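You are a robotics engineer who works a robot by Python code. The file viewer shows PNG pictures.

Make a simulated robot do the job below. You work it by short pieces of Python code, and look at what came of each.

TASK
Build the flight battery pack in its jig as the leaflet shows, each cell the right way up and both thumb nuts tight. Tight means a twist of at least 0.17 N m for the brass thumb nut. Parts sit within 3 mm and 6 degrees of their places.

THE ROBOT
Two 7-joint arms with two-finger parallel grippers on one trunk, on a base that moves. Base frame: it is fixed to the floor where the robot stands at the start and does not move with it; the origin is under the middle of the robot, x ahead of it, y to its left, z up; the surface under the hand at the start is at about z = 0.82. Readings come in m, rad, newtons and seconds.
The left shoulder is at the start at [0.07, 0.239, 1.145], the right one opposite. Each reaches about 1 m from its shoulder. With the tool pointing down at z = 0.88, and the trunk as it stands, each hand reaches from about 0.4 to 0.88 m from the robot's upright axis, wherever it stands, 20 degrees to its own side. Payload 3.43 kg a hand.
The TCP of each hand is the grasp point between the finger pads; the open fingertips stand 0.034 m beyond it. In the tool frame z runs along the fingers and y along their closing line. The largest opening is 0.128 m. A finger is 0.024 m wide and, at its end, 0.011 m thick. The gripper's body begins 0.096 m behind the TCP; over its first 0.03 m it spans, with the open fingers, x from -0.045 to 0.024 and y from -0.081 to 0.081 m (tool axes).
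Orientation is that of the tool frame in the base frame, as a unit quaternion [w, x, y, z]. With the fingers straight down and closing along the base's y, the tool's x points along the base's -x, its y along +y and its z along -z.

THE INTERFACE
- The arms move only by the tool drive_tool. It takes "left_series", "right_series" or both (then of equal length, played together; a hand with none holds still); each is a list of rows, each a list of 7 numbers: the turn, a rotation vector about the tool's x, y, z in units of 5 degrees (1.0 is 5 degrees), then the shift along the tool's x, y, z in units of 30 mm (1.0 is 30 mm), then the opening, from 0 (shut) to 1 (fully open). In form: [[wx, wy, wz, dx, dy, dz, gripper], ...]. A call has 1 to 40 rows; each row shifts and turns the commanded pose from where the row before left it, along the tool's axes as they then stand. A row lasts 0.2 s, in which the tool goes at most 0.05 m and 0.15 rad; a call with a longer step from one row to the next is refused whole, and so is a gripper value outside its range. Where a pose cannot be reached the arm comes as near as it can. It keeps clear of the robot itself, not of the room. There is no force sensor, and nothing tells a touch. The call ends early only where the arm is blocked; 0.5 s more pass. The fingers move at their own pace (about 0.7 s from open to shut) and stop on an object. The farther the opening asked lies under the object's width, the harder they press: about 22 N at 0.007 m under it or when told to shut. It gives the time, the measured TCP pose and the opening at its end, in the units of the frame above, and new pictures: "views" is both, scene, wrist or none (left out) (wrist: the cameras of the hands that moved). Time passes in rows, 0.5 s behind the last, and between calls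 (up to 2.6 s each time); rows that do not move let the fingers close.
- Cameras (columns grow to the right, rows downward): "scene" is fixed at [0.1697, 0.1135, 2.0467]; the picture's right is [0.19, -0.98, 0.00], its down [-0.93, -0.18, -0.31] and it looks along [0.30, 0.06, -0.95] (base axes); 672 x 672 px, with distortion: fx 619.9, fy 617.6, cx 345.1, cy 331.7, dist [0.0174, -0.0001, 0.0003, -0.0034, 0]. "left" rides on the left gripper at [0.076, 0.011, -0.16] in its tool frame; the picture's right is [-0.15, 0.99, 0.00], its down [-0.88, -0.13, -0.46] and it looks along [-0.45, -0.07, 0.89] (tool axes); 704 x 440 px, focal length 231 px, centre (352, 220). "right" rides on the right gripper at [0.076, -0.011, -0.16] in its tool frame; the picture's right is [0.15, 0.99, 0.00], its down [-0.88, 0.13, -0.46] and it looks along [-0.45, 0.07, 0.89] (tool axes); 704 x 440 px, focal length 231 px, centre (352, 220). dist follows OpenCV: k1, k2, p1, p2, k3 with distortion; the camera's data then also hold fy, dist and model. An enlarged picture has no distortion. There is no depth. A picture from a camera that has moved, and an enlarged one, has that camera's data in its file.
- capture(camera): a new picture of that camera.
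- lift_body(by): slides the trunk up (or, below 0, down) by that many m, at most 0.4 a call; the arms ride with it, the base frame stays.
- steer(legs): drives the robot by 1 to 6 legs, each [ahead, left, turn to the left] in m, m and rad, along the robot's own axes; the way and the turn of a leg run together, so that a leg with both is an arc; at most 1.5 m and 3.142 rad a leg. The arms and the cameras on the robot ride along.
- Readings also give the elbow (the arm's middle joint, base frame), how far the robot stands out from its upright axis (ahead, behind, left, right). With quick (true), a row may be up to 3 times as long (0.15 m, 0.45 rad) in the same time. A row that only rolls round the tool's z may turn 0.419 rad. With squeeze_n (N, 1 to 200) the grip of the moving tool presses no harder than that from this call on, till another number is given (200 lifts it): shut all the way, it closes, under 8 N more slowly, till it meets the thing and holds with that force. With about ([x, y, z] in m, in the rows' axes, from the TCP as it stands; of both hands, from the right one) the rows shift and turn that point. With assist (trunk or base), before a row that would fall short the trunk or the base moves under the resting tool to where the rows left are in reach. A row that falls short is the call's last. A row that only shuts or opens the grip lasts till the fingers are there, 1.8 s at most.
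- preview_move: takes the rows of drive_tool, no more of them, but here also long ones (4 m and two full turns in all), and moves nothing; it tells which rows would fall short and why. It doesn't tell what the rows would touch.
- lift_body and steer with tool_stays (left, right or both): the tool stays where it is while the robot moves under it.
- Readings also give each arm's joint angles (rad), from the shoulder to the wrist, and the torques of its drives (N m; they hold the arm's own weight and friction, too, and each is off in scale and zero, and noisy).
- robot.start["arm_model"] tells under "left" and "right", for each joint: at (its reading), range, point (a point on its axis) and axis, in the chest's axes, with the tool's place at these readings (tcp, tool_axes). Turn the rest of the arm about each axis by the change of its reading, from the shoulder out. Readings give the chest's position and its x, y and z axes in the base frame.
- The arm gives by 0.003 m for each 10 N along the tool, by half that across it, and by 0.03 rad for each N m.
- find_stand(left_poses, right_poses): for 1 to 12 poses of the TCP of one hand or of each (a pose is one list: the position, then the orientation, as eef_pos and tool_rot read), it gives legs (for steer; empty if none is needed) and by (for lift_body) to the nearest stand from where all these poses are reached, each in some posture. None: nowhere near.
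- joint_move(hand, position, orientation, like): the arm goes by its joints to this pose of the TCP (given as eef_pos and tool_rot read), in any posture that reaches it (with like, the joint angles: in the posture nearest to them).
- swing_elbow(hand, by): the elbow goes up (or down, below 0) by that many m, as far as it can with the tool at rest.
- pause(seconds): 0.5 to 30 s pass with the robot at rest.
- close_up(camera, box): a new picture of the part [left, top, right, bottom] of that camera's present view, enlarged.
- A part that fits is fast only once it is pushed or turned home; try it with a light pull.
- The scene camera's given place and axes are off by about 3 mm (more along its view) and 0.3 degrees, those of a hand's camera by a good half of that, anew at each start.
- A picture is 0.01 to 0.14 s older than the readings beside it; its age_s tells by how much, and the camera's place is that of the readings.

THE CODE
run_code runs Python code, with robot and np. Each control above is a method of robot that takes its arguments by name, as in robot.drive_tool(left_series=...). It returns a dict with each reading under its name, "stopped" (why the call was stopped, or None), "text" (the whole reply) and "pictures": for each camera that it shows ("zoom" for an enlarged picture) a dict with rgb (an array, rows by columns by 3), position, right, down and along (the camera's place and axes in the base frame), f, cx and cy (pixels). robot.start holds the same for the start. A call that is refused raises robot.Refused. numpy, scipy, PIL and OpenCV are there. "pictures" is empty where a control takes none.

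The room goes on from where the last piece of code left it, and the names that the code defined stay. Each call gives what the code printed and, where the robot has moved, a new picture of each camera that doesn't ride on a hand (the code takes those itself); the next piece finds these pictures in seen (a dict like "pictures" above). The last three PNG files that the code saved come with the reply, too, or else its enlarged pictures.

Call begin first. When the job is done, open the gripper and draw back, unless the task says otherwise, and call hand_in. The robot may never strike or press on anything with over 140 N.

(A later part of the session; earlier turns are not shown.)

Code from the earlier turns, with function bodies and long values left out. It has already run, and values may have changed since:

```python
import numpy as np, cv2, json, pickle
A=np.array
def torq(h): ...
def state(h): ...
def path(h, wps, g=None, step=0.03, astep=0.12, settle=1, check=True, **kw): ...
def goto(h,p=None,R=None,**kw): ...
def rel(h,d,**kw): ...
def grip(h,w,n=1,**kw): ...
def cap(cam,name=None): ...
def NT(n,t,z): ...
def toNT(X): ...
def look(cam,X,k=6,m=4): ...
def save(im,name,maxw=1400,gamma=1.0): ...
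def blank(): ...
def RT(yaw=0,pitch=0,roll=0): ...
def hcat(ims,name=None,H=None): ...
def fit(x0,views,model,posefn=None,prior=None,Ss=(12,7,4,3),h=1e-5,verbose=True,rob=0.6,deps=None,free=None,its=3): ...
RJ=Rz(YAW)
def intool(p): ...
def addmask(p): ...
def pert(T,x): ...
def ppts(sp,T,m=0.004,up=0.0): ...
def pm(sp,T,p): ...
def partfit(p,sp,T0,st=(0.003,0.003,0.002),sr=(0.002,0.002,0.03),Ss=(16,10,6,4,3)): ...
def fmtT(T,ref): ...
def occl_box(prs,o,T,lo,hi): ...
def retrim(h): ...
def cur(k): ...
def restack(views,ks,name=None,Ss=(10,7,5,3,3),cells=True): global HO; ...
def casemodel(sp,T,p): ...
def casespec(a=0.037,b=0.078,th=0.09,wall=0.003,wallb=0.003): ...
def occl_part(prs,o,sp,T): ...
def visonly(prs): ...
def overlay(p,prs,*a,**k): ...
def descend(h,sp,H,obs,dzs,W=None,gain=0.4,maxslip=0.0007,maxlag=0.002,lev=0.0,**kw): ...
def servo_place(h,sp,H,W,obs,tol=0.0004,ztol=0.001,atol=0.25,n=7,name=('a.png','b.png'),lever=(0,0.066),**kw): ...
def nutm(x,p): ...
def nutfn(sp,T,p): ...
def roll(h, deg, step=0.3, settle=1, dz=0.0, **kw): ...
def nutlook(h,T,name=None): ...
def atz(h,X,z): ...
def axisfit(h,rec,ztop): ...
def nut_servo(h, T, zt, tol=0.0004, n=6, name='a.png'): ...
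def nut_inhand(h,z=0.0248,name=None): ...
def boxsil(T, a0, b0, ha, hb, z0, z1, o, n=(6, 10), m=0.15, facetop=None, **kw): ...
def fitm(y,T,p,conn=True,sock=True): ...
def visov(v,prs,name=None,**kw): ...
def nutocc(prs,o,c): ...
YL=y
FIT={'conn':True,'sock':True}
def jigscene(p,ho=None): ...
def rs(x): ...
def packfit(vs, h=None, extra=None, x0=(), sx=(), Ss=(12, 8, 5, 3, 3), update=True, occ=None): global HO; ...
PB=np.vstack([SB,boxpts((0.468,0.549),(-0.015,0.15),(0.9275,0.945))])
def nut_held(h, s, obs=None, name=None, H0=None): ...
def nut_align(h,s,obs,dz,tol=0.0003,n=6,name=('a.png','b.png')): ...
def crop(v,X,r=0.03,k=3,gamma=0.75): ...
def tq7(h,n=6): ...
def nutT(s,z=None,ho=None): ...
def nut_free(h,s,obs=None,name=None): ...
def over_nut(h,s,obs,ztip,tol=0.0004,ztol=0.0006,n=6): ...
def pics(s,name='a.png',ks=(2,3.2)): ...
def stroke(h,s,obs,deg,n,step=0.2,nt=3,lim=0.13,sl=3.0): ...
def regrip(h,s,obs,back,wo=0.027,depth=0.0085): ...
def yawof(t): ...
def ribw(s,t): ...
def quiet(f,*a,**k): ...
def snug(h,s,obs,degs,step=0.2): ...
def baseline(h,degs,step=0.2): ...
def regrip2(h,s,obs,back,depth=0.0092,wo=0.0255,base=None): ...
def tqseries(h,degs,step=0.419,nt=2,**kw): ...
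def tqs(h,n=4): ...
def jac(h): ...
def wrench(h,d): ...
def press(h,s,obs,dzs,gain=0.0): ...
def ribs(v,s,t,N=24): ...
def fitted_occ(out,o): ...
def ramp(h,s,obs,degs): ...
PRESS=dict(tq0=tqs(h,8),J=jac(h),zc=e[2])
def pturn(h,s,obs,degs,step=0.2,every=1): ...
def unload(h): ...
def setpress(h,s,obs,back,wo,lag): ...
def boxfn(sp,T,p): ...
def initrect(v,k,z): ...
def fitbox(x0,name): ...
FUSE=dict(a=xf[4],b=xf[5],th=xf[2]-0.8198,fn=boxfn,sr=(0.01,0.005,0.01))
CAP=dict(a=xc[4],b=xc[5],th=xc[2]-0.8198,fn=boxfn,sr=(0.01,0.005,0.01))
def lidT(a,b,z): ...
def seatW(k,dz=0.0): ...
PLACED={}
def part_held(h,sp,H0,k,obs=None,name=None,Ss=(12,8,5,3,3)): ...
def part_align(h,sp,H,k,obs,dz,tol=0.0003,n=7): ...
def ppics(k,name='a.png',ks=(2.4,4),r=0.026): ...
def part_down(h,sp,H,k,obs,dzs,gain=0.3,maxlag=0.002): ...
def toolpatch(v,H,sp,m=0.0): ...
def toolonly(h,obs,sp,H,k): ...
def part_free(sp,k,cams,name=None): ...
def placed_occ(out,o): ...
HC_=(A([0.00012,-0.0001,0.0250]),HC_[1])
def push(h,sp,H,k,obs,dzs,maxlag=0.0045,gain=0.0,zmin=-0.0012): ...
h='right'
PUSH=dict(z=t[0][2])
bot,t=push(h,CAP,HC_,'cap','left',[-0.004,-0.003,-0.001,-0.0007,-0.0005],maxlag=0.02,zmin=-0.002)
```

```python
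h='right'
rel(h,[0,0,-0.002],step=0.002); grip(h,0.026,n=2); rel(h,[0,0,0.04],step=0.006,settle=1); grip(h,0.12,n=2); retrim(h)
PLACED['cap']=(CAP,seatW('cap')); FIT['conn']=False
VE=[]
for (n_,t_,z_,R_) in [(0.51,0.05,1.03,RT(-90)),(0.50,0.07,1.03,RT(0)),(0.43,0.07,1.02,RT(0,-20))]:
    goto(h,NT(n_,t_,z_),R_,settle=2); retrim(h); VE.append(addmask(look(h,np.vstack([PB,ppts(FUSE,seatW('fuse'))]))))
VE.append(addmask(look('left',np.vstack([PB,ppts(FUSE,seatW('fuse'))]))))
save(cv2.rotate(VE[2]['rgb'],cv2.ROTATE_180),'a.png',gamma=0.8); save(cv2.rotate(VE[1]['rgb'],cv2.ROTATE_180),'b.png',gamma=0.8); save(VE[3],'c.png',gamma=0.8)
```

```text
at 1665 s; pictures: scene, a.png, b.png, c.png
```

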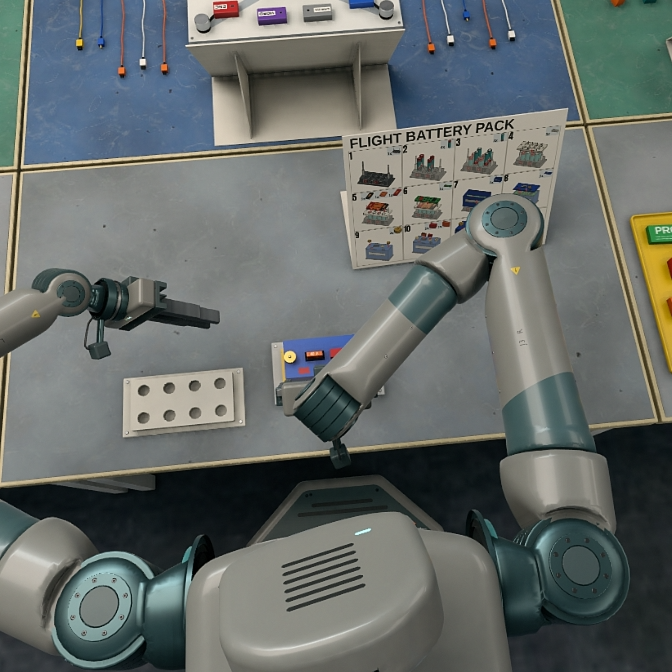

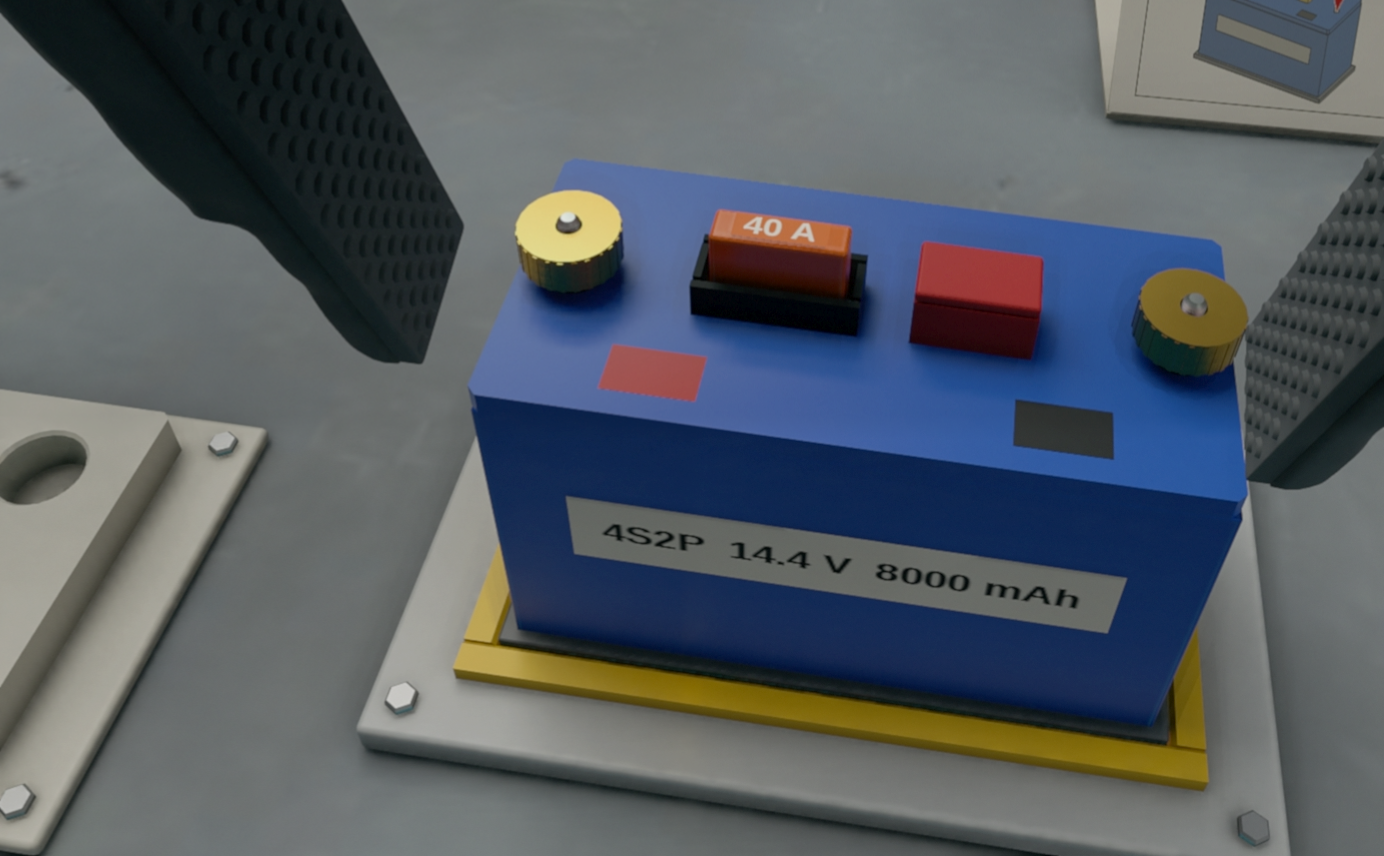

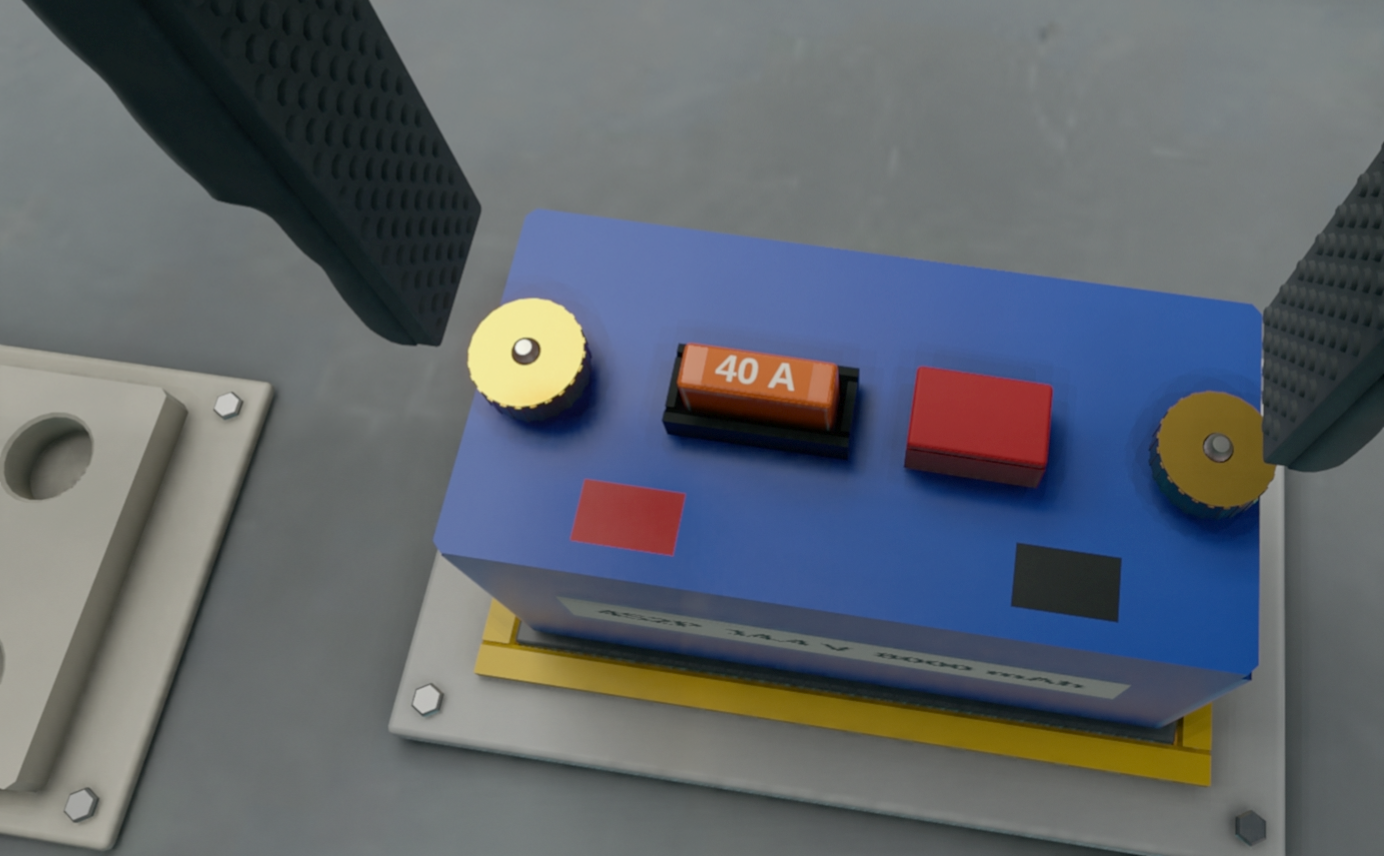

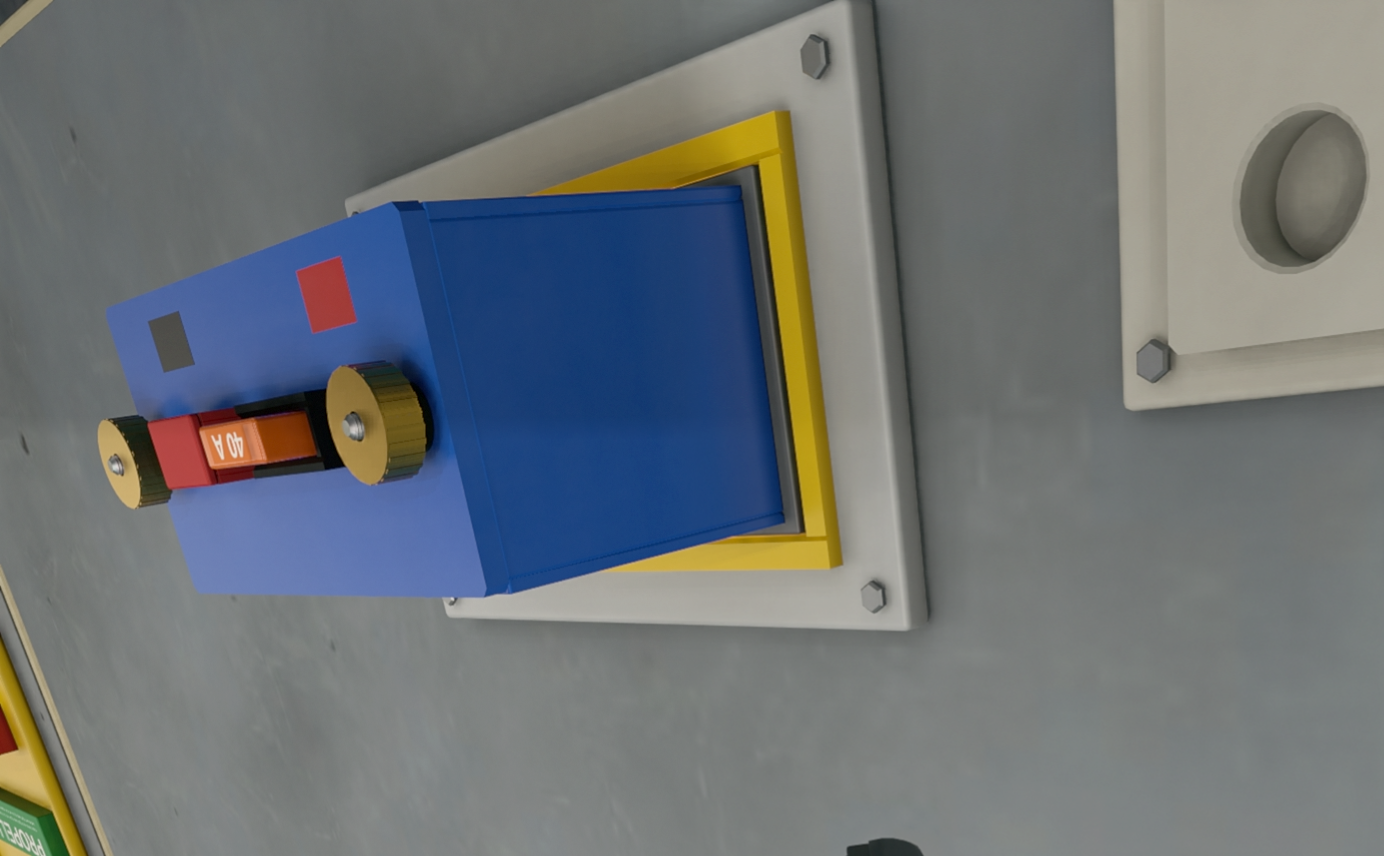

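```python
restack(VE,[0,1]); vs=restack.views[:3]
for k,sp in (('fuse',FUSE),('cap',CAP)):
    W=seatW(k)
    def m(y,p):
        out=pm(sp,pert(W,y),p); o=p['position']; fitted_occ(out,o)
        if k=='fuse': occl_box(out,o,cur(1),(YL[7]-YL[9]-.0005,YL[8]-YL[10]-.0005,-0.006),(YL[7]+YL[9]+.0005,YL[8]+YL[10]+.0005,YL[13]+.0005))
        return out
    y=fit(np.zeros(6),vs,m,prior=lambda y:y/A([.002,.002,.003,.02,.02,.03]),Ss=(8,5,3,3)); print(k,fmtT(pert(W,y),W))
    hcat([visov(v,m(y,v),k=2,m=25) for v in vs],'b.png' if k=='fuse' else 'c.png')
retrim('right'); retrim('left')
path('right',[(NT(0.48,0.03,1.08),RT(0)),(NT(0.52,-0.30,1.10),RT(0))],g=1.0,settle=1)
path('left',[(NT(0.55,0.36,1.06),RT(0,0,-30)),(NT(0.52,0.44,1.10),RT(10))],g=1.0,settle=3)
state('left'); state('right')
a=robot.start['pictures']['scene']['rgb']; b=cap('scene')['rgb']; hcat([a,b],'a.png')
```

```text
fit n/med|r|: 262/0.39 259/0.19 265/0.28 277/0.18
  stack 0 [  0.1   -0.17 920.88] mm [-0.16  0.22 -0.25] deg
  stack 1 [ -0.39   0.36 927.29] mm [-0.03  0.12 -0.15] deg
  HO [-0.122   0.1358 -0.8651]
fit n/med|r|: 22/0.23 30/2.15 30/0.52
fuse [0.4  0.28 0.42] mm [ 0.06  0.57 -0.37] deg
fit n/med|r|: 53/0.26 53/0.49 53/0.22
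cap [ 0.02 -0.1   0.57] mm [-0.25  0.27 -0.45] deg
left p [0.371  0.5676 1.1014] ypr [26.6  -0.28  0.17] w 0.1282 q [ 1.84  1.24 -1.86  2.23 -1.53  1.49 -1.98]
right p [ 0.5837 -0.1384  1.0997] ypr [16.33  0.02 -0.11] w 0.1278 q [ 1.55  1.21 -1.51  2.22 -1.56  1.61 -2.14]
at 1672 s; pictures: scene, b.png, c.png, a.png
```

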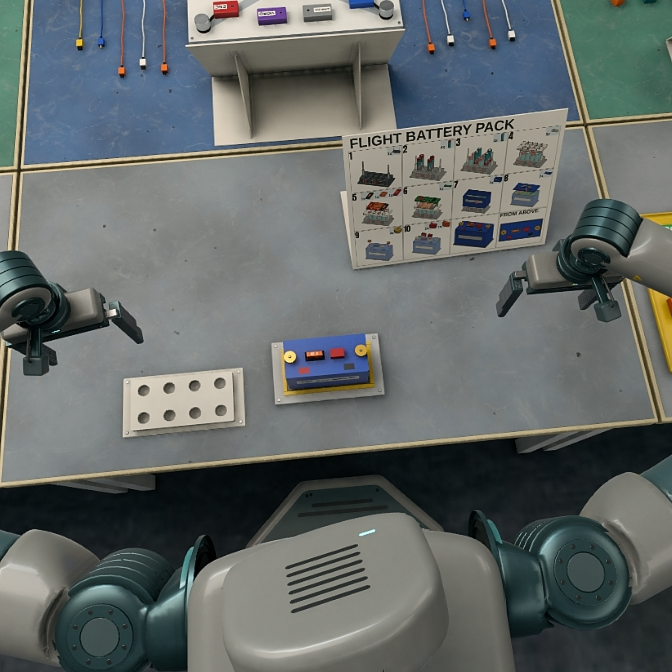

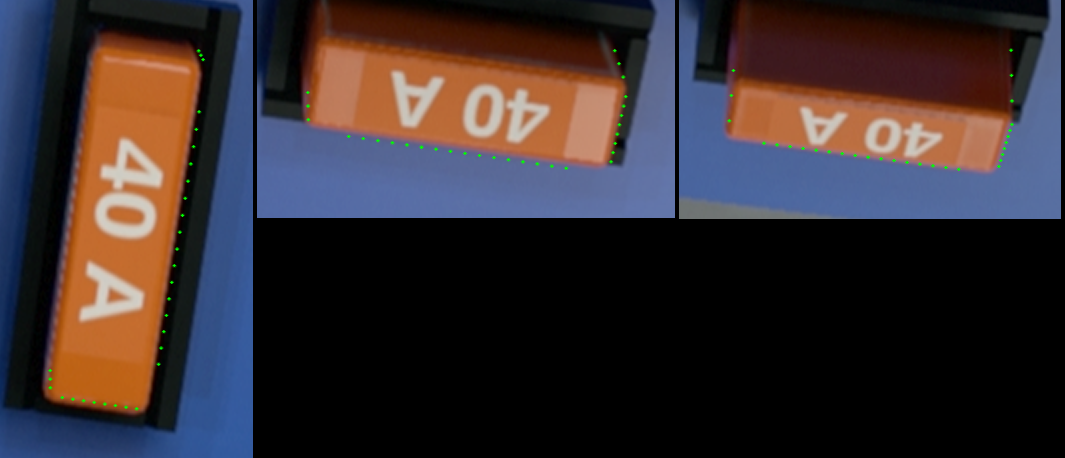

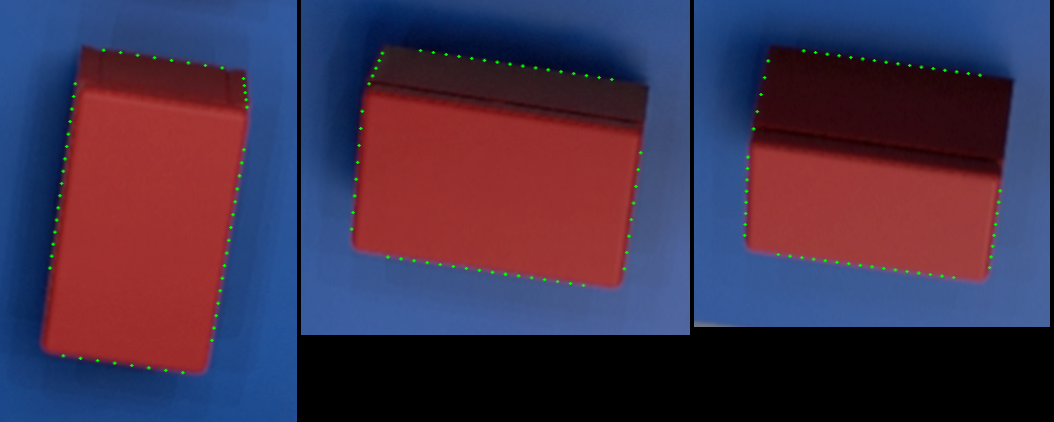

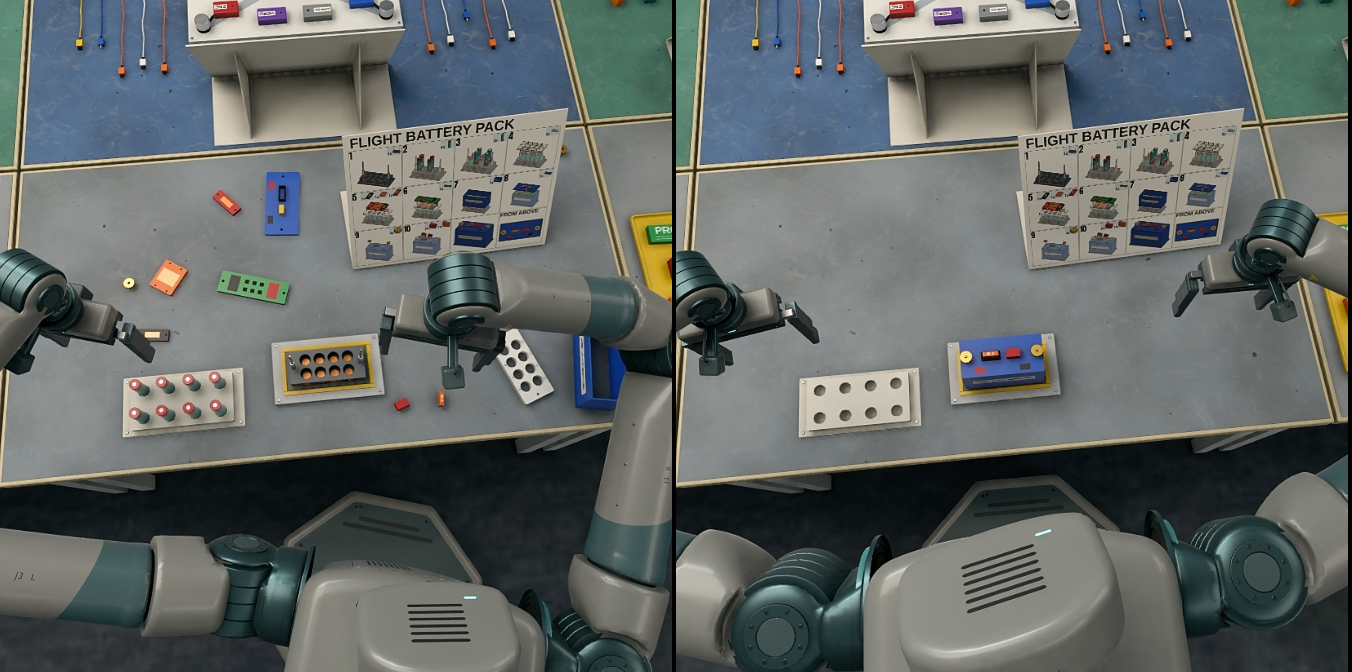

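Request:
hand_in()

```text
Handed in.
```

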